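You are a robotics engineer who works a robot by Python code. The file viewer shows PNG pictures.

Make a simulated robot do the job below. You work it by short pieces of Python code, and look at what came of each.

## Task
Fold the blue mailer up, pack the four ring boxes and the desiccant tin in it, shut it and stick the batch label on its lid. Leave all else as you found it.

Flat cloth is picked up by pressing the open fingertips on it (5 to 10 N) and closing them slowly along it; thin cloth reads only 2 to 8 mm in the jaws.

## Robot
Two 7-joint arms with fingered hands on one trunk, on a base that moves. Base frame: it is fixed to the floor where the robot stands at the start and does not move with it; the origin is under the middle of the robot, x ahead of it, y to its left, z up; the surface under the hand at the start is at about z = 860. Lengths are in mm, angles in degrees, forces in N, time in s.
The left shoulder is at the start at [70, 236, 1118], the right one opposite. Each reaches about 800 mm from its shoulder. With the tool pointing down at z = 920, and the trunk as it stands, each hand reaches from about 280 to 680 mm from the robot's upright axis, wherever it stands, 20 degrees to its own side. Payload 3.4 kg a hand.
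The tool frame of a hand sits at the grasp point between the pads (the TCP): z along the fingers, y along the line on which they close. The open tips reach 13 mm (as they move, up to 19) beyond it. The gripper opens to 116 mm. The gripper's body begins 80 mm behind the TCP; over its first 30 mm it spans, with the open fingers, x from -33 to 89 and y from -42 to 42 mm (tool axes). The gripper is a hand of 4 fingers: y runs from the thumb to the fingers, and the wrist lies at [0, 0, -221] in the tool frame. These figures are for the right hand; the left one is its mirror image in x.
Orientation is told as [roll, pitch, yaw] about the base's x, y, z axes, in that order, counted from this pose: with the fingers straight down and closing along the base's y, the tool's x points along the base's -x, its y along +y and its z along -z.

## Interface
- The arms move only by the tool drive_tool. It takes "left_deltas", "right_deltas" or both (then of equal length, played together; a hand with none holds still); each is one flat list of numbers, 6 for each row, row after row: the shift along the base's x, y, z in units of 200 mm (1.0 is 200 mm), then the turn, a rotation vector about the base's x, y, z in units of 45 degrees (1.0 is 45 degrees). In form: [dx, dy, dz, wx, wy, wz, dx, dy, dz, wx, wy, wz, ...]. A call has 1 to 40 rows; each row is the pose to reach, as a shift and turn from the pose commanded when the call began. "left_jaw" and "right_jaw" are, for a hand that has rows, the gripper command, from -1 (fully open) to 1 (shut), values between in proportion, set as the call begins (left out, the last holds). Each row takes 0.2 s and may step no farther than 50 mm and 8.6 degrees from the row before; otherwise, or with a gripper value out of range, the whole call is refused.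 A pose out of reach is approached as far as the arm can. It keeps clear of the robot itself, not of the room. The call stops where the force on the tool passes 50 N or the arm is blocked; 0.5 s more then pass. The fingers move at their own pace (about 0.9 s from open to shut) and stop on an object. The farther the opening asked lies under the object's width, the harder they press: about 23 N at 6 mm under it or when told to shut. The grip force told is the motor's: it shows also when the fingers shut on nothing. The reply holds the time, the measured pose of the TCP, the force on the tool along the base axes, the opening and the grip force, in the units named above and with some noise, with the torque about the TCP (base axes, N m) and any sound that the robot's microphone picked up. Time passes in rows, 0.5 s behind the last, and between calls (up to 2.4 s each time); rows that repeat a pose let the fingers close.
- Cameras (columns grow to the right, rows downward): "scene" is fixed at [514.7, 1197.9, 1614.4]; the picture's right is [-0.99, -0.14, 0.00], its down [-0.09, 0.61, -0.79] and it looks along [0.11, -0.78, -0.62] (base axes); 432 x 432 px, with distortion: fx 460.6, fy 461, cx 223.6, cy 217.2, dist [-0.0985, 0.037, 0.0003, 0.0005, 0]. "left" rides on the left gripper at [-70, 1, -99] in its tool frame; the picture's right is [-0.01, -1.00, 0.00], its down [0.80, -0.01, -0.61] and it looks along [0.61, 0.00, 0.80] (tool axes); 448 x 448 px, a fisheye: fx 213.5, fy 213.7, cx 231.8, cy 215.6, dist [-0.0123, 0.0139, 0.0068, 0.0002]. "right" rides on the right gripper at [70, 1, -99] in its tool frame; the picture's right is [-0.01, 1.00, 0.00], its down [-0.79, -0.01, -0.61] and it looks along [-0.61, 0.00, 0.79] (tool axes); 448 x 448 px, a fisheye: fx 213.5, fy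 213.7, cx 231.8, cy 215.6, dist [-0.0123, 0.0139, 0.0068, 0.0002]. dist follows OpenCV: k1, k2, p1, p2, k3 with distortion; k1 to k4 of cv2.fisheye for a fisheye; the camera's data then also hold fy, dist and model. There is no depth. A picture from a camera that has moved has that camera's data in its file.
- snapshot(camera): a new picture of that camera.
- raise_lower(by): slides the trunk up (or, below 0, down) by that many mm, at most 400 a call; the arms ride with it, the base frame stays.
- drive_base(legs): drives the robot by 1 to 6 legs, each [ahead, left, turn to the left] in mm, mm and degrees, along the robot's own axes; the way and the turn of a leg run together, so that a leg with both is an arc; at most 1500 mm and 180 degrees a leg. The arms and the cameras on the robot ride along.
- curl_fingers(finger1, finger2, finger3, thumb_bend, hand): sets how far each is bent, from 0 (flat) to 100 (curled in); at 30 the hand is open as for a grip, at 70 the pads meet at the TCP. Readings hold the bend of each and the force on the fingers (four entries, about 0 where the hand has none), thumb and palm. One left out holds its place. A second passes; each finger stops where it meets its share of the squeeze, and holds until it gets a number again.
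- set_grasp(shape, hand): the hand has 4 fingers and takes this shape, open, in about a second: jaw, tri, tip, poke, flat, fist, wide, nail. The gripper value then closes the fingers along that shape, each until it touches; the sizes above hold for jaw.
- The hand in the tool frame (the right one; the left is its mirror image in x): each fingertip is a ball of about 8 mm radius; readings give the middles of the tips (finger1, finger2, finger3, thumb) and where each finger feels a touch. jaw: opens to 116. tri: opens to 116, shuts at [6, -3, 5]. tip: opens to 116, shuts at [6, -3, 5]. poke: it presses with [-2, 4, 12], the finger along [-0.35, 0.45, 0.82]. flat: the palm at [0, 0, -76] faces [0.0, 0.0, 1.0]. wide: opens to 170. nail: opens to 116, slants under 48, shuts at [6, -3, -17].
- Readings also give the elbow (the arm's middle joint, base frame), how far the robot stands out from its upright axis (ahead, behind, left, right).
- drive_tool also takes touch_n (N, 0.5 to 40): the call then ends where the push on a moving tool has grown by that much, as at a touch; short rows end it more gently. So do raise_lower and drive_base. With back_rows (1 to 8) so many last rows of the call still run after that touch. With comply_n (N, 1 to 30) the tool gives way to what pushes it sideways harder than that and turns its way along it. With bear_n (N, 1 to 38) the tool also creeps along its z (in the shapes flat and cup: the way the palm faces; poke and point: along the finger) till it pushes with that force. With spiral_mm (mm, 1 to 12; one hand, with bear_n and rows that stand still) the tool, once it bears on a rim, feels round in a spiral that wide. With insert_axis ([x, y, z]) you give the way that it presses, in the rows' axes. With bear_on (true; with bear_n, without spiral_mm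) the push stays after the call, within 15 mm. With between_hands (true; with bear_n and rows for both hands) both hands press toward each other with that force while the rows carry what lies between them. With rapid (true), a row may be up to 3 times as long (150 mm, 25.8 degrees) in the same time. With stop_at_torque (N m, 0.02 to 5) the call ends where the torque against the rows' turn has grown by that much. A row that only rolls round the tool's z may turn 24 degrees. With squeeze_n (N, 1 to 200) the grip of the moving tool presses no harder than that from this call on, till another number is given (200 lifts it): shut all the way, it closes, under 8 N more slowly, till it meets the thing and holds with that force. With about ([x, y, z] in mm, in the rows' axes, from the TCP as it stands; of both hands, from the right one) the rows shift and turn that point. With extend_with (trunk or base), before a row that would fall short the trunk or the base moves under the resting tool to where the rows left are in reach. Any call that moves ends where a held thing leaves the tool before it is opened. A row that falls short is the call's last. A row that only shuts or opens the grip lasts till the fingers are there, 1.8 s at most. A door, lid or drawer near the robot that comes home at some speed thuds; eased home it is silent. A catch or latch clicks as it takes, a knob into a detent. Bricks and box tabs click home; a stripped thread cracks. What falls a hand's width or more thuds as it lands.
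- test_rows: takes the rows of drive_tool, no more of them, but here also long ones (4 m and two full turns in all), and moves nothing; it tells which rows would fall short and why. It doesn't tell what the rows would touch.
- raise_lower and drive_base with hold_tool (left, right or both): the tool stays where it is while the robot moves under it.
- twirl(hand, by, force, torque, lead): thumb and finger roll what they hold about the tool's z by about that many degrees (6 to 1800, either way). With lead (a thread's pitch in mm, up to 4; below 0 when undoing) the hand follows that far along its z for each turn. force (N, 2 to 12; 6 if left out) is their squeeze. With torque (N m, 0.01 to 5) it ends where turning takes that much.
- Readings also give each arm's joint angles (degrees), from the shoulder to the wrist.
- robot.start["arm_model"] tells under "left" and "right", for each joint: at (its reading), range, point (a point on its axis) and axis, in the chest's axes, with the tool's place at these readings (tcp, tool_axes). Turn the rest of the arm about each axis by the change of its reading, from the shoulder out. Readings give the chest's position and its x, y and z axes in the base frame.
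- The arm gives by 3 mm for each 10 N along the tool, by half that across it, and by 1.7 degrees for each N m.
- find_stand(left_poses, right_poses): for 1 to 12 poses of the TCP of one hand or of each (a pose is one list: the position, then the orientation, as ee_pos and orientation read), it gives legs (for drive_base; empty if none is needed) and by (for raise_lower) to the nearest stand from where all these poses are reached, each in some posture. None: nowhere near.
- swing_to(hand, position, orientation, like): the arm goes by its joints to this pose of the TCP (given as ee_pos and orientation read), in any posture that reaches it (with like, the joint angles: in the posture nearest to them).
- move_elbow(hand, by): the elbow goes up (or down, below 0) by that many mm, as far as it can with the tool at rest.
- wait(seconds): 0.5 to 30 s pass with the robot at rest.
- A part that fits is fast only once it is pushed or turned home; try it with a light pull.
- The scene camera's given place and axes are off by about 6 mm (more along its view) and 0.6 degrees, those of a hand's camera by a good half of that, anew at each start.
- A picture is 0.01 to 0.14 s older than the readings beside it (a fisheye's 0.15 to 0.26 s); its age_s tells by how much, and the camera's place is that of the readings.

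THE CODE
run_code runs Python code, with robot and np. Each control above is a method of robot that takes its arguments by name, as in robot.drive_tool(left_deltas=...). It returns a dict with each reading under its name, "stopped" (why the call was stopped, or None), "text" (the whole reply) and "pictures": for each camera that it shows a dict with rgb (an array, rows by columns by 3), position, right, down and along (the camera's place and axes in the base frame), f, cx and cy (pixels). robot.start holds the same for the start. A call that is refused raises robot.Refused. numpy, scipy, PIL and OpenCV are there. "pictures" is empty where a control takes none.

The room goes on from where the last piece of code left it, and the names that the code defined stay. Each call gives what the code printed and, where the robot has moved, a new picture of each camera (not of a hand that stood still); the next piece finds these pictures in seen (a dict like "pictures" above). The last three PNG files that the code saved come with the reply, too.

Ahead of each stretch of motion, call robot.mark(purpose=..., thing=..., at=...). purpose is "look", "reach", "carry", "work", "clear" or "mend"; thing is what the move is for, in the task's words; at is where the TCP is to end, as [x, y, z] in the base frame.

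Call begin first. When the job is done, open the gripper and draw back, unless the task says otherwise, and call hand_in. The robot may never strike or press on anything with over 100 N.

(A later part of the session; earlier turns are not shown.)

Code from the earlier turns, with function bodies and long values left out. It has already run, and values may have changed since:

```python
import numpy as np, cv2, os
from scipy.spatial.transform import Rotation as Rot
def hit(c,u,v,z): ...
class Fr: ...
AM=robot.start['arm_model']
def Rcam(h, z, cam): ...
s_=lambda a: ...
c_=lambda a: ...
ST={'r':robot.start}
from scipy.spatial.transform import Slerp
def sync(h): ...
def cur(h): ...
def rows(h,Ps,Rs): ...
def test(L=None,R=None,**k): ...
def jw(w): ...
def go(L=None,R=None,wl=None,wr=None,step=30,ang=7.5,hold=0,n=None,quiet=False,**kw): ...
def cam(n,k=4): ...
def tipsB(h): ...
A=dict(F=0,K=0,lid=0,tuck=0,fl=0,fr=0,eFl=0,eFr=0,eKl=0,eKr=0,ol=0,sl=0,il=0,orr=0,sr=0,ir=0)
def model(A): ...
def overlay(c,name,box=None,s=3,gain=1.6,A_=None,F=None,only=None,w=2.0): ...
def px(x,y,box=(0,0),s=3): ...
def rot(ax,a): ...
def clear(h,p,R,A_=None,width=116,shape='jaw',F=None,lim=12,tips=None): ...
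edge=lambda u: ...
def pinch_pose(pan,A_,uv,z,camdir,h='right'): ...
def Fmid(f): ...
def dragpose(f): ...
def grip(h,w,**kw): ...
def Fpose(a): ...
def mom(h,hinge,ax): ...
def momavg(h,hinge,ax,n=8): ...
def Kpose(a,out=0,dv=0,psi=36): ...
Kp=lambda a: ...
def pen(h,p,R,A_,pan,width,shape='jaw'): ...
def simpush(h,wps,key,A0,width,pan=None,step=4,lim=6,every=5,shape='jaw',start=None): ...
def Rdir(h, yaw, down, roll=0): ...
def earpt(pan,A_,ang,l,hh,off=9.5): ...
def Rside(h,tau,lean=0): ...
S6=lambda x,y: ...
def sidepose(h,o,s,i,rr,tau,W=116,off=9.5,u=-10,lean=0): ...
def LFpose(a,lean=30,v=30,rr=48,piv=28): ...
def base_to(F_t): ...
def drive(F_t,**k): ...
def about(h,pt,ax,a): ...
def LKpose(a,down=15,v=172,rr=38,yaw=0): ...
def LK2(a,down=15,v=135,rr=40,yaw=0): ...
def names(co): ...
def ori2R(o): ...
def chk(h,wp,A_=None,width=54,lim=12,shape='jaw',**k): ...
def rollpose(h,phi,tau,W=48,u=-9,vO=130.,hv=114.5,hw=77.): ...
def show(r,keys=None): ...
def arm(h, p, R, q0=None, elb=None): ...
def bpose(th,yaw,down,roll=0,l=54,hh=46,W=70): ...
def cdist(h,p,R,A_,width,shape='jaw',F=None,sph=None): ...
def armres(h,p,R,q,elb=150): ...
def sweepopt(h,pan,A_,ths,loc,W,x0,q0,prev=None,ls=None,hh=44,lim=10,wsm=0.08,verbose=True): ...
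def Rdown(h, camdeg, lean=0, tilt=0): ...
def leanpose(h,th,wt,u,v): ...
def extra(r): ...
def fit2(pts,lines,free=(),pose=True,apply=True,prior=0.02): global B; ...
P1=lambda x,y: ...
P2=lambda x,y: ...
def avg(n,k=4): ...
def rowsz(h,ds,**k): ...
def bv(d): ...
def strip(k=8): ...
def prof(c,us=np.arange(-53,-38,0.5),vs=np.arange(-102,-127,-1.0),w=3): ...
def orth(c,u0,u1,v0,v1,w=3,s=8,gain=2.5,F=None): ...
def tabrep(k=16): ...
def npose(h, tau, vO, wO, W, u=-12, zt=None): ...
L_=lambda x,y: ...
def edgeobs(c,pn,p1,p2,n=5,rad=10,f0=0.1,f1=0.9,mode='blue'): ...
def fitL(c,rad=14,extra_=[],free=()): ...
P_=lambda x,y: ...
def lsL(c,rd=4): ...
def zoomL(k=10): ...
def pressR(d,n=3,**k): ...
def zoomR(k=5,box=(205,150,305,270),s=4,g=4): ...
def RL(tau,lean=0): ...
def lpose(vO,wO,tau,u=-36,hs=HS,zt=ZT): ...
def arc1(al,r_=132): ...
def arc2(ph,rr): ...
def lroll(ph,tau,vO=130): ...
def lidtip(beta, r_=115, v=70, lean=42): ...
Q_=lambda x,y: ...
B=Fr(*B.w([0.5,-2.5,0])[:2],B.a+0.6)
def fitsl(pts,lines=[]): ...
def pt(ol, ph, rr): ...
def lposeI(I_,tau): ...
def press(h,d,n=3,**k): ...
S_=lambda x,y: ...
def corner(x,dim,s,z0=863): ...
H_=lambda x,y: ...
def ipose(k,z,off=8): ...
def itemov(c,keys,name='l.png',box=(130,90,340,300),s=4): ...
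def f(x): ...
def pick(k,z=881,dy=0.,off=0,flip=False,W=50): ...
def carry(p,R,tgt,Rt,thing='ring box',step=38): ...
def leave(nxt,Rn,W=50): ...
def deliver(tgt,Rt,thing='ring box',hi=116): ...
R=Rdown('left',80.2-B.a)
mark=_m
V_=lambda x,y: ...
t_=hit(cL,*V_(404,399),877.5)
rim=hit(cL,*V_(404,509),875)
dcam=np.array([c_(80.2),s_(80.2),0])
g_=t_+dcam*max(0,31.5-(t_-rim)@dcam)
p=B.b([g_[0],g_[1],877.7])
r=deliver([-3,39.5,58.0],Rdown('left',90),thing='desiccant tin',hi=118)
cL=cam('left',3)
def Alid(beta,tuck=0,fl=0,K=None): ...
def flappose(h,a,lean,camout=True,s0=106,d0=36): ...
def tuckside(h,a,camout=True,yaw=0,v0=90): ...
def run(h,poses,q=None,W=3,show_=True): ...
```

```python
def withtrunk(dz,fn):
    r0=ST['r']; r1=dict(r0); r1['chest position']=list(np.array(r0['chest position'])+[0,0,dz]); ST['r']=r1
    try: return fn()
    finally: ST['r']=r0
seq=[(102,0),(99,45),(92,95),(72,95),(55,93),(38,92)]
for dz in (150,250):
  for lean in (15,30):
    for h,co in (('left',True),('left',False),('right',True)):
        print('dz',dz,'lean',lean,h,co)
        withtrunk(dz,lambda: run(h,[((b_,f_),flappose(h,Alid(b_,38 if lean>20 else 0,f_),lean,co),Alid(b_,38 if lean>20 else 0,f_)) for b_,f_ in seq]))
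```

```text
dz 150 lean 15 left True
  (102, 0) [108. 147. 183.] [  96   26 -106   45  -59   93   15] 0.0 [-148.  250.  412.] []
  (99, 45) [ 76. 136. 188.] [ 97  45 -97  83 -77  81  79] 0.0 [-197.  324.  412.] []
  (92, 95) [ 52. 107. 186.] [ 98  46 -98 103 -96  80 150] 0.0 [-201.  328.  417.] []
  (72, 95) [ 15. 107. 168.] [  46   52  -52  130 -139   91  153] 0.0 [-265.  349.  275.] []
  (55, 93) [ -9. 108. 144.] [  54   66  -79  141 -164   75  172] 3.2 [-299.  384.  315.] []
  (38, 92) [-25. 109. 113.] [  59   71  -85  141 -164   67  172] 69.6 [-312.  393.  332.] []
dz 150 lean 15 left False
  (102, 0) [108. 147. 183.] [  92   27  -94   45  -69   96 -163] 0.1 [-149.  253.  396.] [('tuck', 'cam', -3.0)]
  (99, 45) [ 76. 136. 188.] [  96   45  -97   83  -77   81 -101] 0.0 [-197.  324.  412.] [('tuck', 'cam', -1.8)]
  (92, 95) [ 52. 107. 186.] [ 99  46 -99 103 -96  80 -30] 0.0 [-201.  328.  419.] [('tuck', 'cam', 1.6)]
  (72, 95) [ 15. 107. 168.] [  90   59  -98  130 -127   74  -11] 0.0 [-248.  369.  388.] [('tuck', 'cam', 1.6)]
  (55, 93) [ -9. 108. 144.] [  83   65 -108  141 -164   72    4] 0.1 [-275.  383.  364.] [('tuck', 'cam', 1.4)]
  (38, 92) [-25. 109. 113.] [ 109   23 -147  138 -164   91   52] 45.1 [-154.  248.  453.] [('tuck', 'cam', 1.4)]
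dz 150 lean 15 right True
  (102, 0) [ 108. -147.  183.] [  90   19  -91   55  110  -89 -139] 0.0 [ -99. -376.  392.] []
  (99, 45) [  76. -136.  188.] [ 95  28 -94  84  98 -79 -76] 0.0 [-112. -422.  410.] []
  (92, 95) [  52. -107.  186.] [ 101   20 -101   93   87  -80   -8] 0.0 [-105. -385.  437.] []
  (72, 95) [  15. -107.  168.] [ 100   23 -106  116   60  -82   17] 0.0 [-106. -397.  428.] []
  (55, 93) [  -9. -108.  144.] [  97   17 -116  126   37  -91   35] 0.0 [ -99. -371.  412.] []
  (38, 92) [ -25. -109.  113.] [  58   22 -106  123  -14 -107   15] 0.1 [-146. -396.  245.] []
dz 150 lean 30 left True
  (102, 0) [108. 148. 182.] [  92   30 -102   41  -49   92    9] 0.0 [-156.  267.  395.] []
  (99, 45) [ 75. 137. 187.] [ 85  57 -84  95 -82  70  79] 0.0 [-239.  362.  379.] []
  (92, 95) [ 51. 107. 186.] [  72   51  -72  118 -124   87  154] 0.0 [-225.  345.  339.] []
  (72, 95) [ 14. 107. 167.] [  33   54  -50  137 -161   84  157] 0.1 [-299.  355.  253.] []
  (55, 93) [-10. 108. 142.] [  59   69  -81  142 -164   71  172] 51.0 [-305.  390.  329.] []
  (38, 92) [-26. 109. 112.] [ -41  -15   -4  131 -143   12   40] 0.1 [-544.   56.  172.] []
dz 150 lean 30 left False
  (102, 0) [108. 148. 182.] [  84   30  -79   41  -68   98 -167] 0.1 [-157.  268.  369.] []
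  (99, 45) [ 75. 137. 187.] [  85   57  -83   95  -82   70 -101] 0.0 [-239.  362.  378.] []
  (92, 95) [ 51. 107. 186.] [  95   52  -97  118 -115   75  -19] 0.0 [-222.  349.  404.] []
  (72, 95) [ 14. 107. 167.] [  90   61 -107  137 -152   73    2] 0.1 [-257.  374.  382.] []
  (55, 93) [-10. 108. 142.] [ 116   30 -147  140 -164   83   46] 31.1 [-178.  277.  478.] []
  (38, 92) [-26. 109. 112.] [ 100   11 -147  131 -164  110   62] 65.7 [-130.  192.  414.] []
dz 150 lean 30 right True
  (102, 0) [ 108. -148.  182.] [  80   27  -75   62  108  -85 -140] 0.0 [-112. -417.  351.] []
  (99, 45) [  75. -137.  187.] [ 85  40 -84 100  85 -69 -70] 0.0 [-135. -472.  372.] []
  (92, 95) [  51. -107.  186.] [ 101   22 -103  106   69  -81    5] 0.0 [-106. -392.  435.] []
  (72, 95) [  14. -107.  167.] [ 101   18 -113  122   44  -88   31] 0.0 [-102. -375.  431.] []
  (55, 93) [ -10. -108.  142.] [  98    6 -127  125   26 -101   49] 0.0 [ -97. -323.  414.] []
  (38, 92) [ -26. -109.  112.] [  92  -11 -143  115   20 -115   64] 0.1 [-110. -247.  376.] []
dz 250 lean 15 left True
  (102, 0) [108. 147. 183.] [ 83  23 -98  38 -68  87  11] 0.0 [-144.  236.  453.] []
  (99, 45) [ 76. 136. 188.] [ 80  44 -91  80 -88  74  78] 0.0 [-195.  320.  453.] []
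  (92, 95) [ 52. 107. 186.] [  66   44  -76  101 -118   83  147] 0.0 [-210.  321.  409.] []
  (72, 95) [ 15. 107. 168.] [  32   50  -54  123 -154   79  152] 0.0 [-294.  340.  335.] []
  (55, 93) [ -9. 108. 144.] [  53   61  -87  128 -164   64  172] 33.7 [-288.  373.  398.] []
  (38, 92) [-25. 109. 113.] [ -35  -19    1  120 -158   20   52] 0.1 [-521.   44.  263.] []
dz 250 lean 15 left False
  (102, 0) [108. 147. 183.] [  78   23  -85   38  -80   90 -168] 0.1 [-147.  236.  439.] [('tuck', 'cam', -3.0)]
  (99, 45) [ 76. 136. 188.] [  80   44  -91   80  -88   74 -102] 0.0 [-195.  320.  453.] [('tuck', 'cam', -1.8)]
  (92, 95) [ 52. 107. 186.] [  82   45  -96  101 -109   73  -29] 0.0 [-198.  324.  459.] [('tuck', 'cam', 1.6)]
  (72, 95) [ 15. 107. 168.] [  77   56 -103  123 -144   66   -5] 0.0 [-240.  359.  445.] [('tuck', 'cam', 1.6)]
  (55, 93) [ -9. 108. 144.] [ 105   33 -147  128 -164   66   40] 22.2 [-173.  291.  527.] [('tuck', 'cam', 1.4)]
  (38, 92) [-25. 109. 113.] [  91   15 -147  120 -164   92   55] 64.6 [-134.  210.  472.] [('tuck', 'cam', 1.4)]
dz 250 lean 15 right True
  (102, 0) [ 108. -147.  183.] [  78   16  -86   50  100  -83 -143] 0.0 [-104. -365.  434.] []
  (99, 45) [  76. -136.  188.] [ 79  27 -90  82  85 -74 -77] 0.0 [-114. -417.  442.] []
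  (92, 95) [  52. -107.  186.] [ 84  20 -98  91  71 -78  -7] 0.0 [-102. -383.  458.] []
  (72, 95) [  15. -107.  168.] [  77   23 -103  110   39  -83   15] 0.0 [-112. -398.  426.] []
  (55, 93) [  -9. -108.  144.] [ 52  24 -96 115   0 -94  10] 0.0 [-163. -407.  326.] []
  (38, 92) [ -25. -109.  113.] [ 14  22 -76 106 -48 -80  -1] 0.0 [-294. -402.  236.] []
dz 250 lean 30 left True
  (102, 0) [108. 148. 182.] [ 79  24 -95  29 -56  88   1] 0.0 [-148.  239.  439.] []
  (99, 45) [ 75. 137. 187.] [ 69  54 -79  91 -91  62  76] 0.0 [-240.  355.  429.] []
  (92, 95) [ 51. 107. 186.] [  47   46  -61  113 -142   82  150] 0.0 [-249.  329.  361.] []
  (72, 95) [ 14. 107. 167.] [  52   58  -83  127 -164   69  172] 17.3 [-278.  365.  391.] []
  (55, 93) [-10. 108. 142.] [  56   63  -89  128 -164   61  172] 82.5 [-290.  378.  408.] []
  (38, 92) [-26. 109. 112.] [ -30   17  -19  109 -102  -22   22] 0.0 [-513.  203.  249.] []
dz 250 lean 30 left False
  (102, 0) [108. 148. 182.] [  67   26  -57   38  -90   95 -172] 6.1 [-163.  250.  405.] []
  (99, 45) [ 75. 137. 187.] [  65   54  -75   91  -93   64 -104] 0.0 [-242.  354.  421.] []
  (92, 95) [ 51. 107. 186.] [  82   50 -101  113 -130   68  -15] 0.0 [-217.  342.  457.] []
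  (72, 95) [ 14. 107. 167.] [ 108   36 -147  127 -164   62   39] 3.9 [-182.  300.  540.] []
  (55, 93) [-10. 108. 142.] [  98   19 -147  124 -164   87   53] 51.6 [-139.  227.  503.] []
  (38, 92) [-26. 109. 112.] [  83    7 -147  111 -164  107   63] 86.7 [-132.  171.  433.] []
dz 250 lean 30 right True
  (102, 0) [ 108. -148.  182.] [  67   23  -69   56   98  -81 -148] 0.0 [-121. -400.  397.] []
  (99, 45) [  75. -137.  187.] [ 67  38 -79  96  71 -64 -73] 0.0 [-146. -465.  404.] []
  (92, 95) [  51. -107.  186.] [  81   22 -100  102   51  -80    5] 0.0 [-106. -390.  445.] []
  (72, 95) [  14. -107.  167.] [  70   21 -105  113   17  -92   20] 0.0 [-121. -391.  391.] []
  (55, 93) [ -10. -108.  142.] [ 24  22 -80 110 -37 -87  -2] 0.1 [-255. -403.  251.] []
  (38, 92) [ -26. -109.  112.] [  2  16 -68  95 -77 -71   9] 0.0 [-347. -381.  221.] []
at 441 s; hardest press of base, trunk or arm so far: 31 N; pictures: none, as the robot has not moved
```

```python
def withbase(du,dv,dz,fn,dyaw=0):
    r0=ST['r']; r1=dict(r0); r1['chest position']=list(np.array(r0['chest position'])+bv([du,dv,dz])); r1['chest axes']=(rot([0,0,1],dyaw)@np.array(r0['chest axes']).T).T.tolist(); ST['r']=r1
    try: return fn()
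    finally: ST['r']=r0
def margin(h,poses,q=None):
    lo,hi=np.array(AM[h]['range']).T; m=999; E=0; out=[]
    for p,R in poses:
        q,e,el=arm(h,p,R,q,elb=200); mm=np.minimum(q-lo,hi-q); out.append((int(mm.min()),int(mm.argmin())+1)); E=max(E,e)
    return round(E),out
seq=[(82,0),(81,45),(78,95),(62,94),(46,92)]
for du in (-80,-130,-180):
  for dv in (50,100):
    for dz in (0,80):
        o=[withbase(du,dv,dz,lambda: margin(h,[flappose(h,Alid(b_,38,f_),30,co) for b_,f_ in seq])) for h,co in (('left',True),('left',False),('right',True))]
        o2=withbase(du,dv,dz,lambda: margin('left',[tuckside('left',Alid(b_,f_),False,yw) for b_,f_,yw in ((102,0,0),(60,75,0))]))
        o3=withbase(du,dv,dz,lambda: margin('right',[tuckside('right',Alid(b_,f_),True,yw) for b_,f_,yw in ((102,0,0),(60,75,0))]))
        print(du,dv,dz,'Lout',o[0],'Lin',o[1],'R',o[2],'tuckL',o2,'tuckR',o3)
```

```text
-80 50 0 Lout (25, [(30, 6), (47, 6), (16, 7), (9, 7), (0, 5)]) Lin (22, [(0, 7), (40, 3), (8, 7), (11, 7), (2, 7)]) R (0, [(28, 7), (41, 4), (33, 6), (19, 4), (11, 4)]) tuckL (25, [(9, 4), (47, 6)]) tuckR (0, [(22, 4), (13, 5)])
-80 50 80 Lout (53, [(37, 6), (43, 4), (17, 7), (0, 5), (0, 5)]) Lin (12, [(0, 7), (40, 3), (19, 7), (16, 4), (7, 7)]) R (0, [(27, 7), (37, 4), (33, 4), (20, 4), (17, 4)]) tuckL (27, [(9, 4), (42, 6)]) tuckR (0, [(15, 4), (23, 5)])
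-80 100 0 Lout (29, [(33, 6), (47, 4), (12, 7), (5, 7), (0, 5)]) Lin (57, [(0, 7), (33, 3), (0, 7), (0, 3), (1, 7)]) R (0, [(23, 7), (40, 4), (31, 4), (13, 4), (5, 4)]) tuckL (19, [(9, 4), (55, 6)]) tuckR (1, [(11, 4), (11, 5)])
-80 100 80 Lout (56, [(39, 6), (43, 4), (13, 7), (0, 5), (0, 5)]) Lin (21, [(0, 3), (38, 3), (16, 6), (14, 7), (5, 7)]) R (0, [(22, 7), (36, 4), (27, 4), (14, 4), (11, 4)]) tuckL (21, [(9, 4), (49, 6)]) tuckR (3, [(10, 4), (22, 5)])
-130 50 0 Lout (21, [(9, 4), (47, 6), (21, 7), (12, 7), (0, 5)]) Lin (17, [(0, 7), (31, 3), (11, 7), (15, 7), (4, 7)]) R (0, [(15, 7), (46, 6), (35, 6), (30, 4), (20, 4)]) tuckL (58, [(9, 4), (40, 6)]) tuckR (31, [(9, 4), (15, 5)])
-130 50 80 Lout (47, [(16, 4), (54, 6), (20, 7), (1, 5), (0, 5)]) Lin (2, [(0, 7), (42, 3), (19, 7), (20, 7), (9, 7)]) R (0, [(16, 7), (50, 6), (36, 6), (30, 4), (26, 4)]) tuckL (60, [(9, 4), (36, 6)]) tuckR (33, [(9, 4), (27, 5)])
-130 100 0 Lout (24, [(9, 4), (48, 6), (18, 7), (9, 7), (0, 5)]) Lin (28, [(0, 7), (35, 3), (6, 7), (13, 7), (2, 7)]) R (0, [(11, 7), (45, 6), (36, 6), (24, 4), (15, 4)]) tuckL (52, [(9, 4), (47, 6)]) tuckR (34, [(9, 4), (14, 5)])
-130 100 80 Lout (50, [(24, 4), (55, 6), (17, 7), (0, 5), (0, 7)]) Lin (16, [(0, 3), (38, 3), (18, 7), (18, 7), (7, 7)]) R (0, [(11, 7), (50, 4), (37, 6), (24, 4), (20, 4)]) tuckL (54, [(9, 4), (42, 6)]) tuckR (36, [(9, 4), (27, 5)])
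-180 50 0 Lout (130, [(9, 4), (0, 4), (0, 4), (0, 4), (0, 5)]) Lin (95, [(0, 7), (0, 3), (22, 7), (19, 7), (6, 7)]) R (124, [(1, 7), (0, 4), (0, 4), (0, 2), (31, 4)]) tuckL (91, [(9, 4), (27, 6)]) tuckR (65, [(9, 4), (21, 5)])
-180 50 80 Lout (136, [(9, 4), (0, 4), (0, 4), (0, 4), (0, 5)]) Lin (74, [(0, 7), (0, 3), (19, 7), (25, 7), (11, 7)]) R (11, [(0, 7), (49, 6), (39, 6), (37, 6), (36, 4)]) tuckL (92, [(9, 4), (11, 4)]) tuckR (66, [(9, 4), (36, 6)])
-180 100 0 Lout (119, [(9, 4), (0, 4), (0, 4), (0, 2), (0, 5)]) Lin (90, [(0, 7), (0, 3), (16, 7), (17, 7), (4, 7)]) R (20, [(0, 7), (41, 6), (38, 6), (36, 4), (25, 4)]) tuckL (86, [(9, 4), (35, 6)]) tuckR (68, [(9, 4), (22, 5)])
-180 100 80 Lout (125, [(9, 4), (0, 4), (0, 4), (0, 2), (0, 7)]) Lin (70, [(0, 7), (0, 3), (14, 7), (23, 7), (9, 7)]) R (13, [(0, 7), (51, 6), (40, 6), (36, 4), (31, 4)]) tuckL (88, [(9, 4), (27, 4)]) tuckR (69, [(9, 4), (29, 6)])
at 441 s; hardest press of base, trunk or arm so far: 31 N; pictures: none, as the robot has not moved
```

```python
from PIL import Image
for n in ['scene','left','right']:
    c=cam(n)
    globals()['c_'+n]=c
    im=np.clip(c['rgb'].astype(float)*1.3,0,255).astype(np.uint8)
    Image.fromarray(im).resize((im.shape[1]*2,im.shape[0]*2),Image.BICUBIC).save(f'now_{n}.png')
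print(cur('left'),cur('right'))
```

```text
(array([-1.73740349, 35.64493834, 60.44076317]), array([[ 0.00570146, -0.99996885,  0.00545813],
       [-0.99998349, -0.00569748,  0.00074508],
       [-0.00071396, -0.00546229, -0.99998483]])) (array([  -7.82433203, -201.6505951 ,  150.03      ]), array([[-0.99999734,  0.00229827, -0.00020227],
       [ 0.00224693,  0.99004557,  0.14072922],
       [ 0.00052369,  0.14072839, -0.9900481 ]]))
at 441 s; hardest press of base, trunk or arm so far: 31 N; pictures: now_scene.png, now_left.png, now_right.png
```

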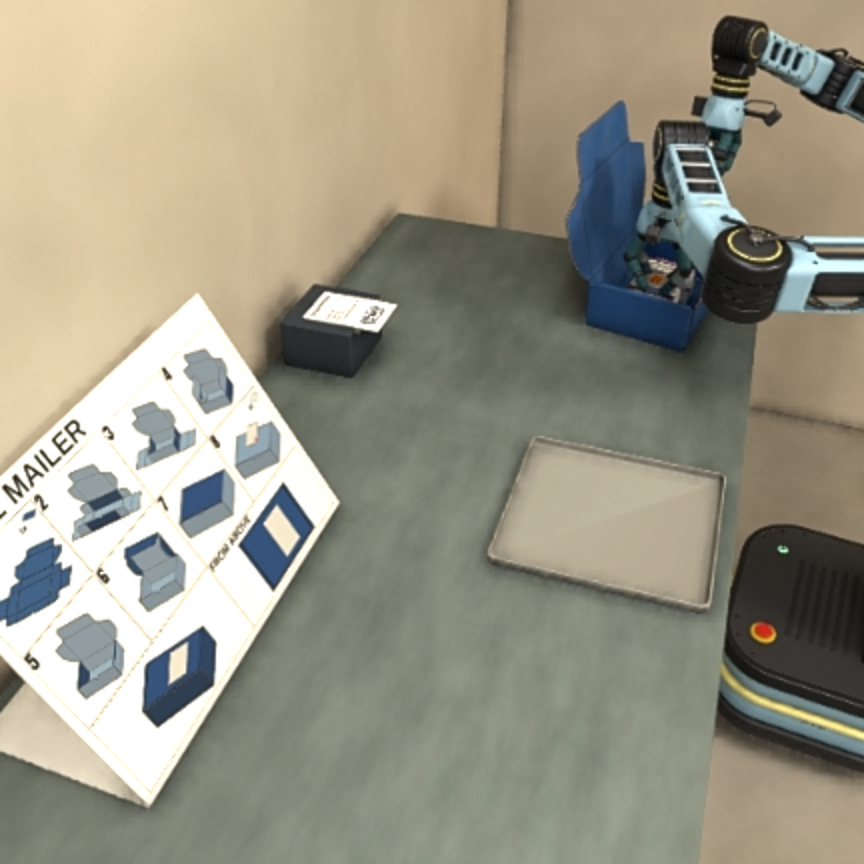

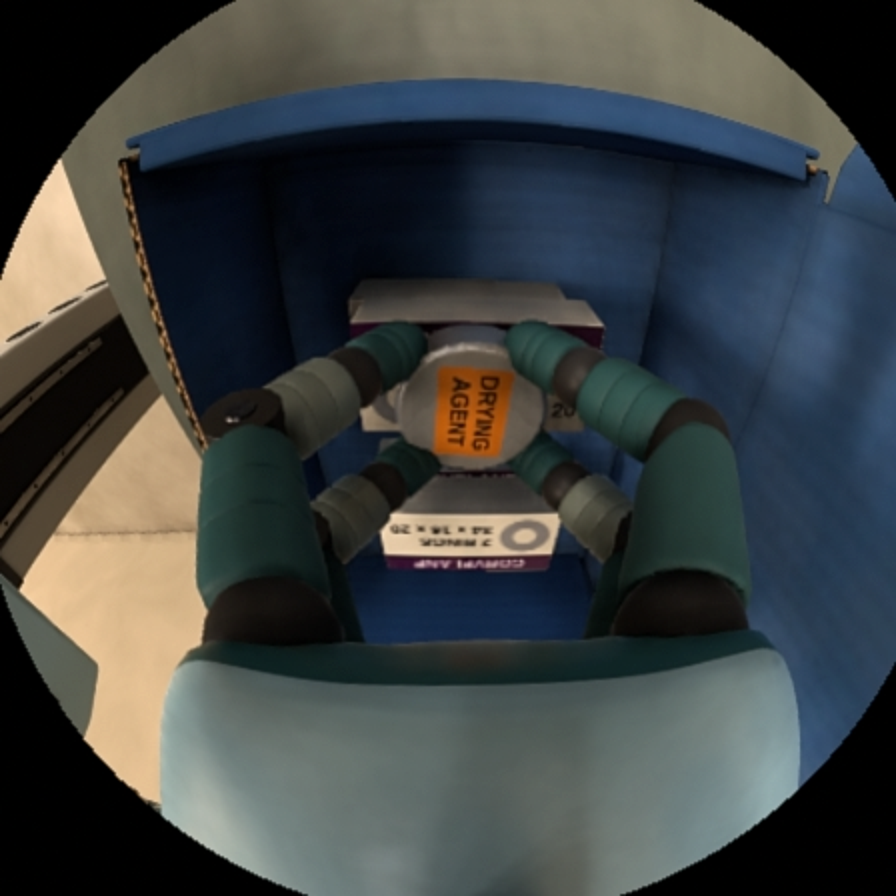

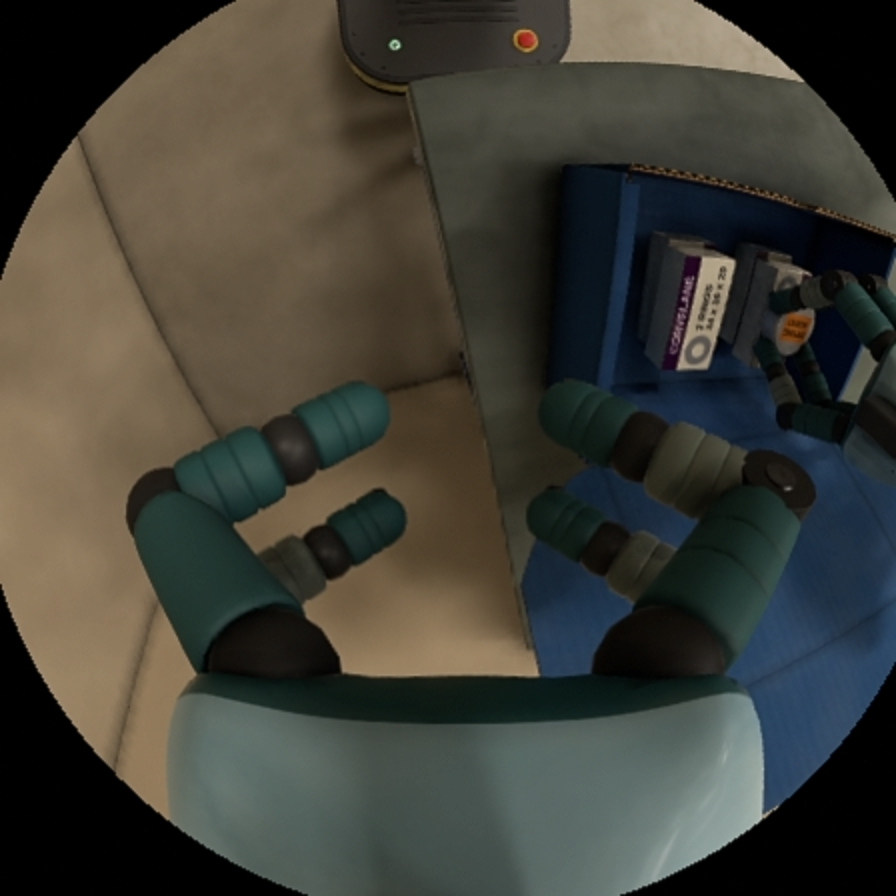

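```python
c=cam('scene',12)
im=c['rgb'][140:410,0:180]
im=cv2.resize(np.ascontiguousarray(im.astype(np.uint8)),None,fx=5,fy=5,interpolation=cv2.INTER_CUBIC)
Image.fromarray(im).rotate(-52,expand=True,resample=Image.BICUBIC).save('card.png')
for h in ['left','right']: print(h,AM[h]['range'])
```

```text
left [[-66.0, 170.0], [-23.0, 147.0], [-147.0, 147.0], [2.0, 144.0], [-164.0, 164.0], [-115.0, 115.0], [-172.0, 172.0]]
right [[-66.0, 170.0], [-23.0, 147.0], [-147.0, 147.0], [2.0, 144.0], [-164.0, 164.0], [-115.0, 115.0], [-172.0, 172.0]]
at 441 s; hardest press of base, trunk or arm so far: 31 N; pictures: card.png
```

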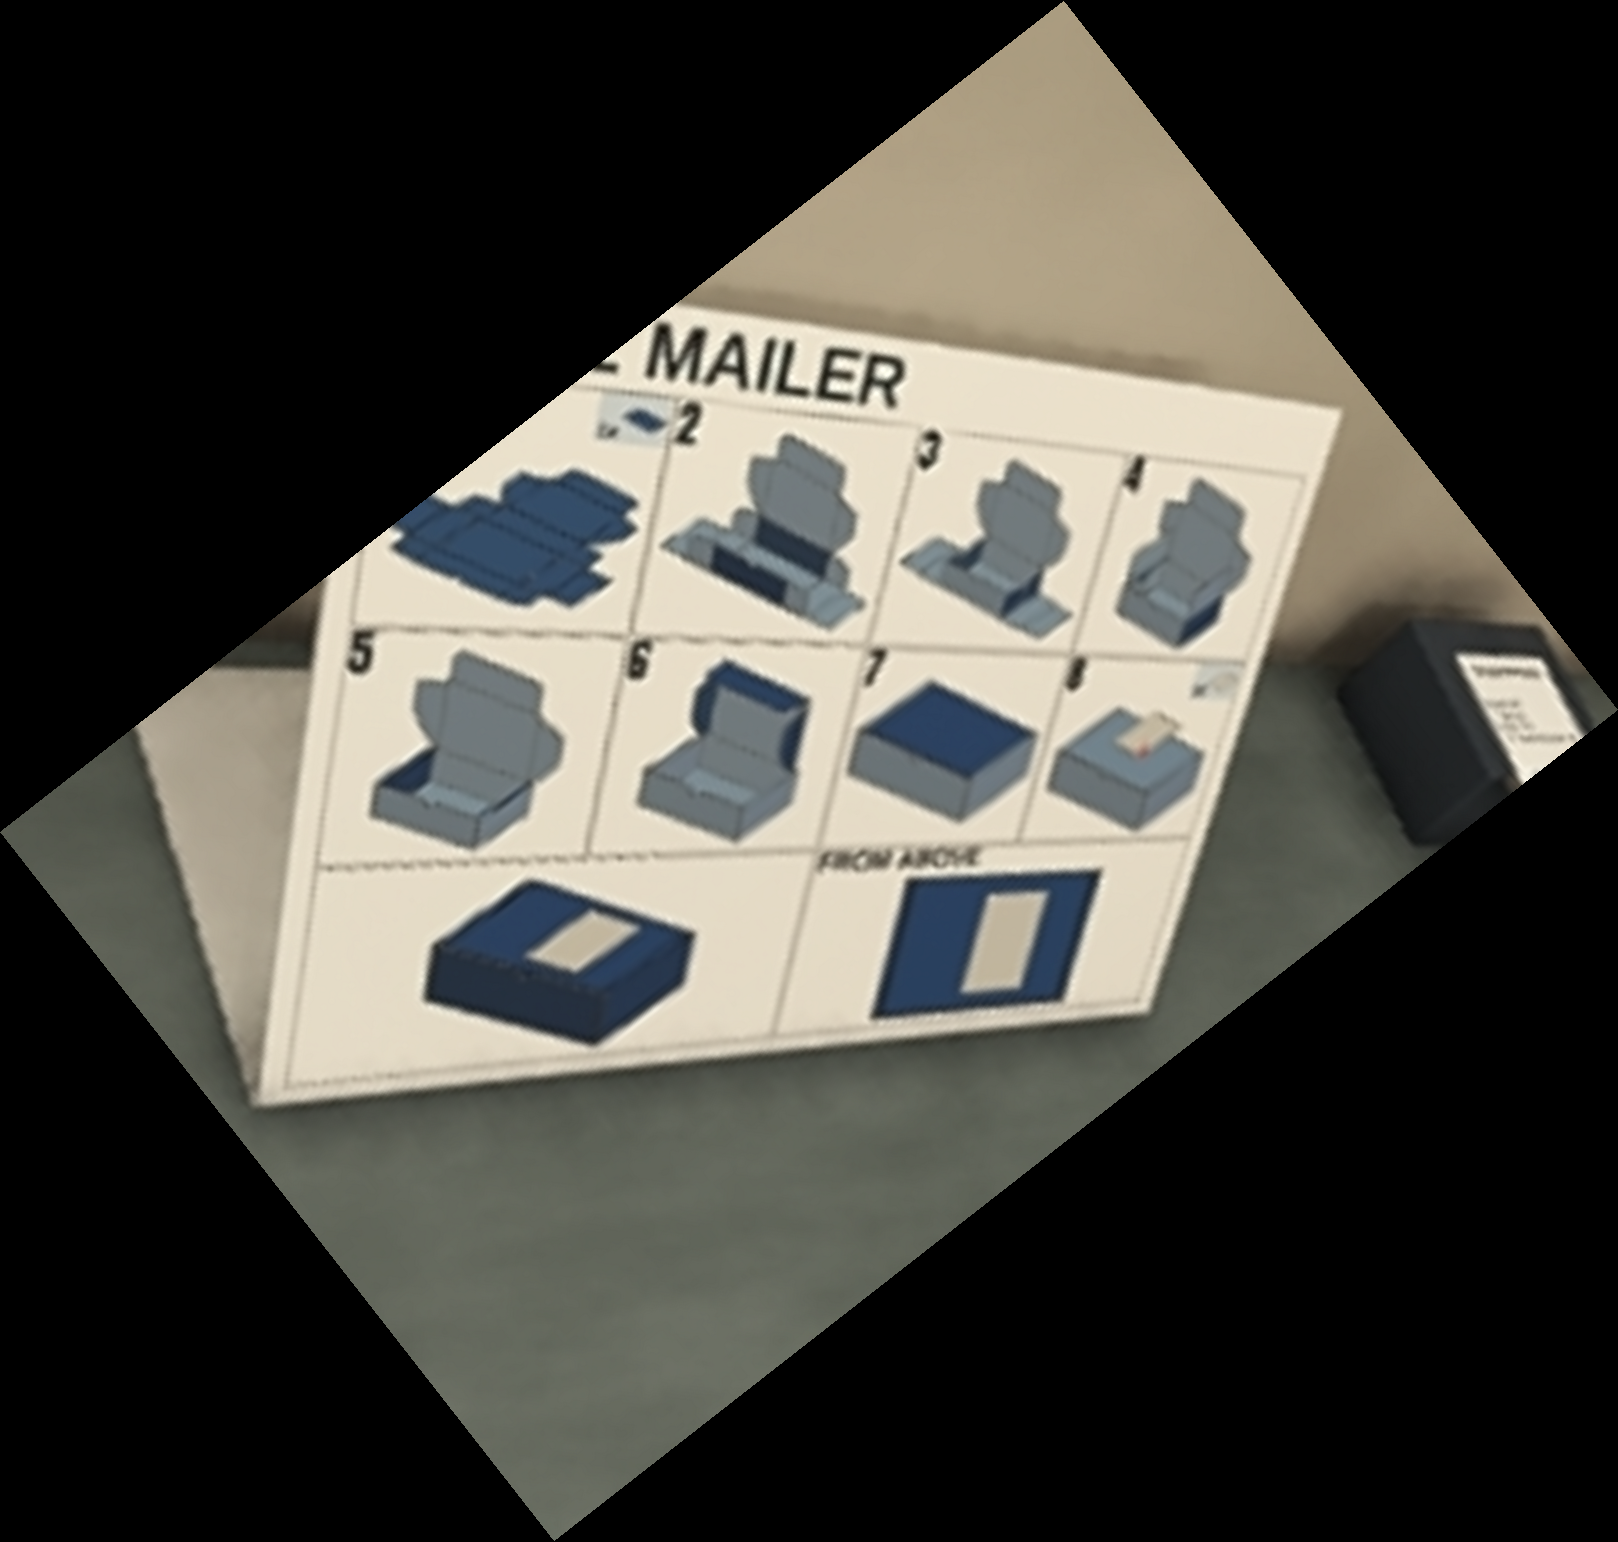

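```python
cS=cam('scene',8); cR=cam('right',6); cL=cam('left',6)
overlay(cS,'o_s.png',box=(270,35,370,185),s=7,gain=1.5,only=['K','lid','tuck','fl','fr','ol','F'])
overlay(cR,'o_r.png',box=(220,60,448,400),s=3,gain=2.2,only=['K','lid','tuck','fl','fr','orr','sr','F'])
overlay(cL,'o_l.png',s=2,gain=1.8,only=['K','lid','fl','sl','F','il']); print()
```

```text
at 441 s; hardest press of base, trunk or arm so far: 31 N; pictures: o_s.png, o_r.png, o_l.png
```

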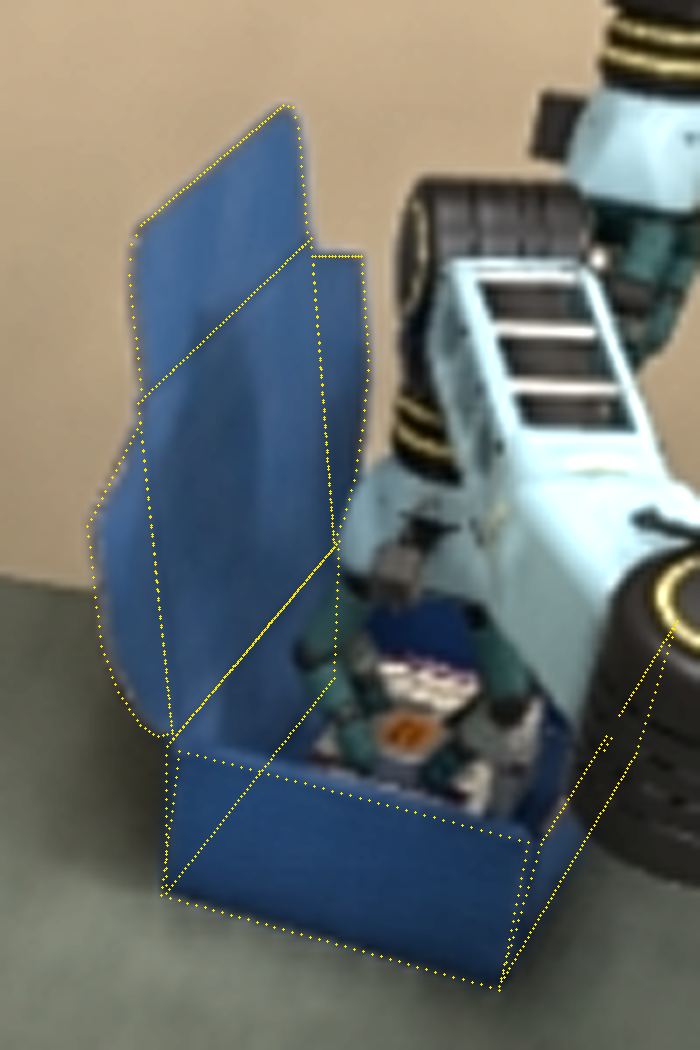

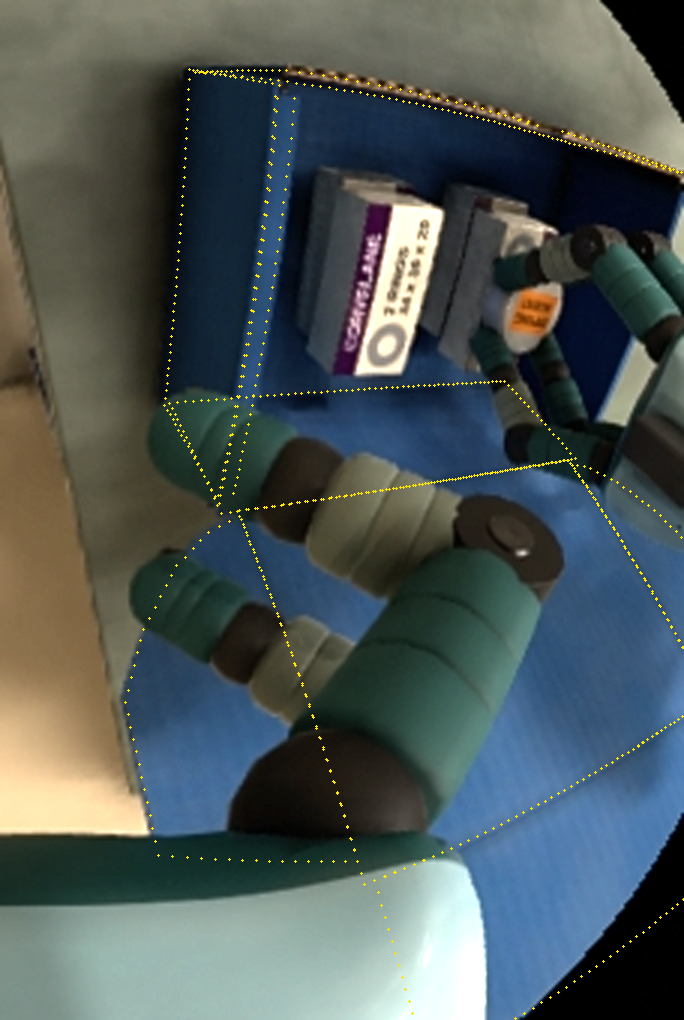

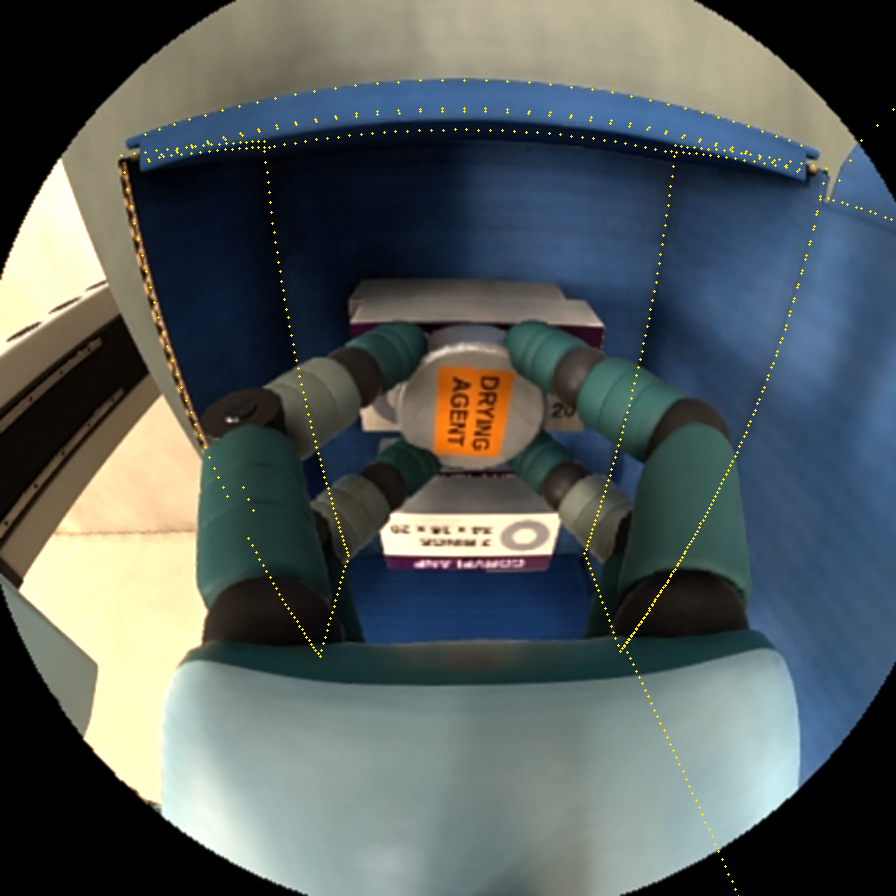

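```python
def pusher(pan,a,xy,R_,lead=19,gap=0):
    T_=model(a)[0][pan]; m_=-T_[:3,2]; c_0=(T_@[xy[0],xy[1],0,1])[:3]
    balls=np.array([(lead,8,5),(lead,-8,5)],float)@R_.T
    ref_=R_@np.array([lead,0,5.]); dmin=((balls-ref_)@m_).min()
    return c_0+m_*(8+gap-dmin)-ref_,R_
def Rtilt(h,az,tilt,camaz):
    # fingers down, wrist tilted toward azimuth az by tilt; camera toward camaz
    z_=-np.array([s_(tilt)*c_(az),s_(tilt)*s_(az),c_(tilt)]); return Rcam(h,z_,[c_(camaz),s_(camaz),0])
LAM=40; SP=90; DP=36
def Rflap(a): return flappose('right',a,LAM,True,SP,DP)
seqR=[]
for be,ph in [(102,0),(95,30),(88,60),(80,95),(70,95),(60,95),(48,95)]:
    a=Alid(be,0,ph); seqR.append((f'{be},{ph}',Rflap(a),a))
a=Alid(48,65,92); seqR.append(('tuck65',Rflap(a),a))
for d_ in (35,70):
    p_,R_=Rflap(a); seqR.append((f'out{d_}',(p_-d_*R_[:,2],R_),a))
print('R'); q=run('right',seqR)
def Lflap(a,ph,gap=0):
    f_=np.clip(ph/90,0,1); az=35+55*f_
    return pusher('fl',a,(150.5+100,110+45),Rtilt('left',az,35,az),19,gap)
seqL=[]
for be,ph in [(80,0),(80,30),(80,60),(80,95),(70,95),(60,95),(48,95)]:
    a=Alid(be,0,ph); seqL.append((f'{be},{ph}',Lflap(a,ph),a))
print('L'); qL=run('left',seqL,W=0)
for camaz,lead in ((0,-19),(180,19)):
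    seqT=[]
    for be,th_,ln in [(48,0,-20),(48,30,-10),(48,65,0),(42,80,5),(34,100,10),(19,100,10)]:
        a=Alid(be,th_,90); R_=Rcam('left',[s_(ln),0,-c_(ln)],[c_(camaz),s_(camaz),0])
        seqT.append((f'{be},{th_}',pusher('tuck',a,(302.5+37,30),R_,lead),a))
    print('T',camaz); run('left',seqT,q=qL,W=0)
```

```text
R
  102,0 [ 105. -149.  166.] [  89   31  -69   64  118  -90 -135] 0.0 [-115. -434.  245.] []
  95,30 [  74. -144.  169.] [ 92  47 -74 102  99 -69 -89] 0.0 [-155. -502.  254.] []
  88,60 [  48. -130.  167.] [104  45 -87 122  72 -71 -35] 0.0 [-155. -494.  293.] []
  80,95 [  30. -107.  160.] [ 125   20 -107  120   68  -84   20] 0.0 [-144. -387.  386.] []
  70,95 [  16. -107.  149.] [ 127   15 -113  127   58  -87   34] 0.0 [-147. -365.  396.] []
  60,95 [   4. -107.  136.] [ 131    6 -120  131   51  -92   50] 0.0 [-153. -322.  408.] []
  48,95 [  -7. -107.  118.] [ 129   -8 -128  131   46 -102   65] 0.0 [-157. -258.  396.] []
  tuck65 [  -7. -109.  118.] [ 129   -7 -129  133   43 -101   63] 0.0 [-155. -265.  397.] []
  out35 [ -42. -108.  122.] [ 134  -12 -125  136   51 -103   69] 0.0 [-175. -241.  411.] []
  out70 [ -76. -107.  127.] [ 138  -16 -119  139   60 -105   73] 0.1 [-194. -221.  420.] []
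L
  80,0 [ 97. 166. 168.] [ 111   13 -147   23  -15  115  -52] 31.0 [-142.  201.  318.] []
  80,30 [ 67. 170. 164.] [ 110   26 -119   35  -33  112  -28] 0.1 [-160.  253.  314.] []
  80,60 [ 41. 160. 160.] [ 112   48 -107   68  -41   95    0] 0.0 [-218.  334.  309.] []
  80,95 [ 23. 135. 158.] [106  60 -94  90 -51  83  28] 0.0 [-257.  370.  284.] []
  70,95 [  8. 135. 146.] [104  63 -92  95 -52  82  29] 0.0 [-269.  379.  275.] []
  60,95 [ -5. 135. 131.] [100  66 -90  99 -54  81  29] 0.0 [-279.  385.  266.] []
  48,95 [-16. 134. 111.] [ 96  69 -88 103 -56  79  30] 0.0 [-289.  391.  255.] []
T 0
  48,0 [-51.  30. 232.] [ 135   21 -119   79  -33  105  -44] 0.0 [-208.  225.  419.] []
  48,30 [-67.  30. 216.] [ 135   30 -111   95  -44   97  -35] 0.0 [-223.  264.  411.] []
  48,65 [-74.  30. 190.] [ 132   37 -105  109  -55   91  -26] 0.0 [-228.  292.  393.] []
  42,80 [-82.  30. 164.] [ 128   41 -103  118  -63   87  -20] 0.0 [-228.  307.  376.] []
  34,100 [-84.  30. 131.] [ 123   43 -101  126  -73   84  -14] 0.0 [-224.  317.  356.] []
  19,100 [-93.  30.  90.] [ 117   45 -102  130  -81   82  -10] 0.0 [-215.  322.  332.] []
T 180
  48,0 [-51.  30. 232.] [ 137   20 -121   79  -32  104  134] 0.0 [-211.  222.  424.] []
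  48,30 [-67.  30. 216.] [ 139   29 -116   95  -41   95  143] 0.0 [-231.  258.  423.] []
  48,65 [-74.  30. 190.] [ 139   35 -113  109  -51   86  151] 0.0 [-243.  284.  415.] []
  42,80 [-82.  30. 164.] [ 139   38 -114  118  -57   80  156] 0.0 [-248.  296.  409.] []
  34,100 [-84.  30. 131.] [ 138   40 -116  126  -66   74  162] 0.0 [-247.  303.  401.] []
  19,100 [-93.  30.  90.] [ 134   40 -118  130  -73   70  167] 0.1 [-237.  305.  388.] []
at 441 s; hardest press of base, trunk or arm so far: 31 N; pictures: none, as the robot has not moved
```

```python
for az,tl,ca in [(35,15,15),(60,20,20),(60,25,30),(70,30,20),(70,30,40),(80,35,20),(80,35,40),(90,30,20),(90,30,45),(90,30,90),(90,45,90)]:
    a=Alid(77,0,0); R_=Rtilt('left',az,tl,ca); p_,_=pusher('fl',a,(150.5+100,110+47),R_,19)
    q_,e_,el_=arm('left',p_,R_)
    print(az,tl,ca,p_.round(),q_.round().astype(int),round(e_,1),clear('left',p_,R_,a,0,lim=3))
p_,R_=Rflap(Alid(102,0,0))
wpR=[([45,-225,205],Slerp([0,1],Rot.from_matrix([cur('right')[1],R_]))(0.6).as_matrix()),(p_-60*R_[:,2],R_),(p_,R_)]
chk('right',wpR,Alid(102,0,0),width=44,lim=15)
test(R=wpR+[x_[1] for x_ in seqR[1:]])
```

```text
35 15 15 [ 93. 162. 174.] [ 115   21 -119   40  -49  106  -62] 0.0 [('fl', 'tip0', 0.0)]
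60 20 20 [ 93. 164. 174.] [ 114   27 -115   44  -46  103  -58] 0.0 [('fl', 'tip0', 0.0)]
60 25 30 [ 93. 166. 172.] [ 112   26 -116   37  -42  106  -53] 0.1 [('fl', 'mid0', -0.7)]
70 30 20 [ 93. 163. 173.] [ 111   31 -112   42  -40  103  -63] 0.0 [('fl', 'tip0', -0.1)]
70 30 40 [ 92. 169. 171.] [ 111   31 -112   42  -40  103  -44] 0.0 [('fl', 'mid0', -2.4)]
80 35 20 [ 93. 163. 174.] [ 110   38 -107   50  -40   97  -63] 0.0 [('fl', 'mid0', -0.8)]
80 35 40 [ 93. 168. 171.] [ 110   38 -107   50  -40   97  -45] 0.0 [('fl', 'mid0', -3.2)]
90 30 20 [ 93. 164. 176.] [ 111   43 -103   61  -48   91  -56] 0.0 [('fl', 'mid0', -1.8)]
90 30 45 [ 92. 170. 173.] [ 111   44 -103   61  -48   91  -33] 0.0 [('fl', 'mid0', -4.6)]
90 30 90 [ 79. 176. 170.] [ 111   48 -103   66  -49   91   17] 0.0 [('fl', 'mid0', -9.0)]
90 45 90 [ 79. 174. 166.] [104  51 -98  63 -39  89  11] 0.0 [('fl', 'mid0', -9.0)]
rows 15
TEST 35 right hand would fall short: row 35 (row 35: the arm would meet the robot's body; short by 11.0 mm and 0.0 degrees; the last pose is in reach with the trunk moved by 100.0 mm; with extend_with the robot looks for a place from which the rows are in reach)
right fingertips at the last pose, as now bent (base frame): [[223.0, -170.0, 972.0], [228.0, -172.0, 1009.0], [209.0, -220.0, 1008.0], [204.0, -218.0, 970.0]]
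at 441 s; hardest press of base, trunk or arm so far: 31 N; pictures: scene
```

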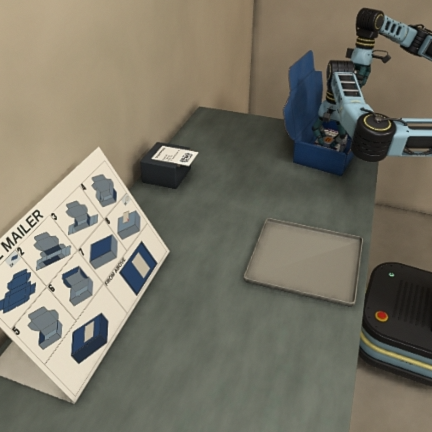

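```python
def sh(wp,d): return [(np.array(p_,float)-d,R_) for p_,R_ in wp]
def test2(L=None,R=None):
    a={}
    n=max(len(x_) for x_ in (L,R) if x_ is not None)
    for h,wp in (('left',L),('right',R)):
        if wp is None: continue
        wp=list(wp)+[wp[-1]]*(n-len(wp))
        a[h+'_deltas']=rows(h,np.array([B.w(p_) for p_,_ in wp]),np.array([B.R@R_ for _,R_ in wp]))
    r=robot.test_rows(**a); print('TEST',r['text'].split('\n')[0][:520], '|', [l[:400] for l in r['text'].split('\n')[1:] if 'short' in l])
def Lflap(a,ph,gap=0):
    f_=np.clip(ph/90,0,1)
    return pusher('fl',a,(150.5+100,110+46),Rtilt('left',60+30*f_,20+10*f_,15+75*f_),19,gap)
def Ltuck(a,ln,camaz=0,v_=30,d_=37,gap=0):
    R_=Rcam('left',[s_(ln),0,-c_(ln)],[c_(camaz),s_(camaz),0]); return pusher('tuck',a,(302.5+d_,v_),R_,-19 if camaz==0 else 19,gap)
seqL=[]
for be,ph in [(77,0),(77,30),(77,60),(77,95),(70,95),(60,95),(48,95)]:
    a=Alid(be,0,ph); seqL.append((f'{be},{ph}',Lflap(a,ph),a))
seqT=[]
for be,th_,ln in [(48,0,-20),(48,30,-10),(48,65,0),(42,80,5),(34,100,10),(19,100,10)]:
    a=Alid(be,th_,90); seqT.append((f'{be},{th_}',Ltuck(a,ln),a))
run('left',seqL+seqT,W=0)
RL0=cur('left')[1]
wL=[([0,36,120],RL0),([30,200,190],seqL[0][1][1])]+[x_[1] for x_ in seqL]+[([-16,150,200],seqL[-1][1][1])]+[x_[1] for x_ in seqT]
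wR=wpR+[x_[1] for x_ in seqR[1:]]
for dz in (0,50,100,150):
    print(dz); test2(R=sh(wR,[0,0,dz])); test2(L=sh(wL,[0,0,dz]))
```

```text
77,0 [ 93. 161. 174.] [ 115   27 -115   45  -46  103  -63] 0.0 [-169.  256.  336.] []
  77,30 [ 65. 168. 167.] [ 116   41 -110   63  -48   97  -33] 0.0 [-202.  309.  330.] []
  77,60 [ 37. 159. 160.] [ 114   52 -104   79  -51   91   -2] 0.0 [-233.  347.  312.] []
  77,95 [ 17. 135. 156.] [109  59 -96  92 -54  84  31] 0.0 [-256.  369.  291.] []
  70,95 [  7. 135. 147.] [107  62 -95  95 -55  84  32] 0.0 [-264.  375.  285.] []
  60,95 [ -5. 135. 132.] [104  64 -93 100 -57  82  32] 0.0 [-274.  382.  275.] []
  48,95 [-17. 135. 112.] [100  67 -91 104 -59  80  33] 0.0 [-283.  388.  263.] []
  48,0 [-51.  30. 232.] [ 135   21 -119   79  -33  105  -44] 0.0 [-208.  225.  419.] []
  48,30 [-67.  30. 216.] [ 135   30 -111   95  -44   97  -35] 0.0 [-223.  264.  411.] []
  48,65 [-74.  30. 190.] [ 132   37 -105  109  -55   91  -26] 0.0 [-228.  292.  393.] []
  42,80 [-82.  30. 164.] [ 128   41 -103  118  -63   87  -20] 0.0 [-228.  307.  376.] []
  34,100 [-84.  30. 131.] [ 123   43 -101  126  -73   84  -14] 0.0 [-224.  317.  356.] []
  19,100 [-93.  30.  90.] [ 117   45 -102  130  -81   82  -10] 0.0 [-215.  322.  332.] []
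0
TEST right hand would fall short: row 12 (row 12: the arm would meet the robot's body; short by 10.0 mm and 0.0 degrees; the last pose is in reach with the trunk moved by 100.0 mm; with extend_with the robot looks for a place from which the rows are in reach) | []
TEST every row is in reach | []
50
TEST right hand would fall short: row 12 (row 12: the arm would meet the robot's body; short by 10.0 mm and 0.0 degrees; the last pose is in reach with the trunk moved by 50.0 mm; with extend_with the robot looks for a place from which the rows are in reach) | []
TEST every row is in reach | []
100
TEST every row is in reach | []
TEST every row is in reach | []
150
TEST every row is in reach | []
TEST every row is in reach | []
at 441 s; hardest press of base, trunk or arm so far: 31 N; pictures: scene
```

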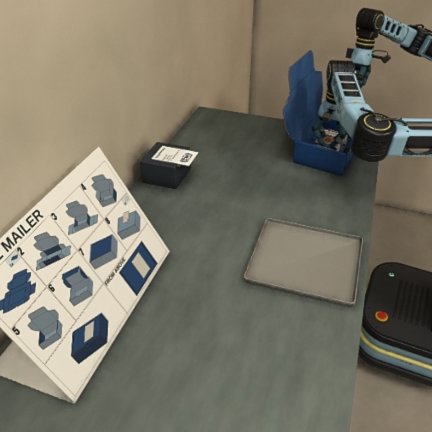

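```python
p_,R_=cur('left'); mark('clear','desiccant tin',p_+[0,0,116])
r=rowsz('left',[np.array([0,0,2.]),np.array([0,0,6.])],left_jaw=jw(46),squeeze_n=200); show(r); sync('left')
print(tipsB('left'))
if not r['stopped'] and r['left_width']>40:
    r=robot.raise_lower(by=110); show(r); sync('left'); sync('right')
    print(r['chest position'])
```

```text
t 442.5 stopped: None
L box [-2.4 37.8 67.2] z [ 0. -0. -1.] x [ 0.01 -1.    0.  ] F [ 0.2  0.2 -0.3] T [-0.05 -0.03 -0.03] w 46.5 g 0.0 ff [0.0, 0.0, 0.0, 0.1, 0.0, 0.1] q [89, 36, -81, 102, -89, 99, 63] elb [-170.  291.  243.]
R box [  -7.7 -203.1  150.1] z [ 0.    0.14 -0.99] x [-1.  0.  0.] F [-0.2  0.2  0.1] T [0. 0. 0.] w 36.0 g 0.0 ff [0.0, 0.0, 0.1, 0.0, 0.0, 0.1] q [92, 43, -70, 106, 101, -103, -21] elb [-143. -483.  258.]
[[-33.7  56.7  62.3]
 [-33.   18.9  61.5]
 [ 28.8  20.   62.5]
 [ 29.2  57.3  63.2]]
t 444.4 stopped: None
L box [ -2.6  37.7 175. ] z [ 0.  0. -1.] x [ 0.01 -1.    0.  ] F [-0.7  0.2  1.1] T [0.01 0.   0.03] w 46.5 g 0.1 ff [0.1, 0.0, 0.1, 0.2, 0.0, 0.0] q [91, 36, -82, 102, -88, 98, 63] elb [-171.  292.  355.]
R box [  -7.2 -202.2  258.2] z [ 0.    0.14 -0.99] x [-1.  0.  0.] F [-0.2 -0.3  0.4] T [-0.03 -0.01  0.01] w 36.0 g 0.1 ff [0.0, 0.1, 0.0, 0.0, 0.0, 0.0] q [93, 43, -70, 106, 102, -103, -21] elb [-141. -486.  370.]
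[-116.3, -65.0, 1205.1]
at 444 s; hardest press of base, trunk or arm so far: 31 N; pictures: scene, right, left
```

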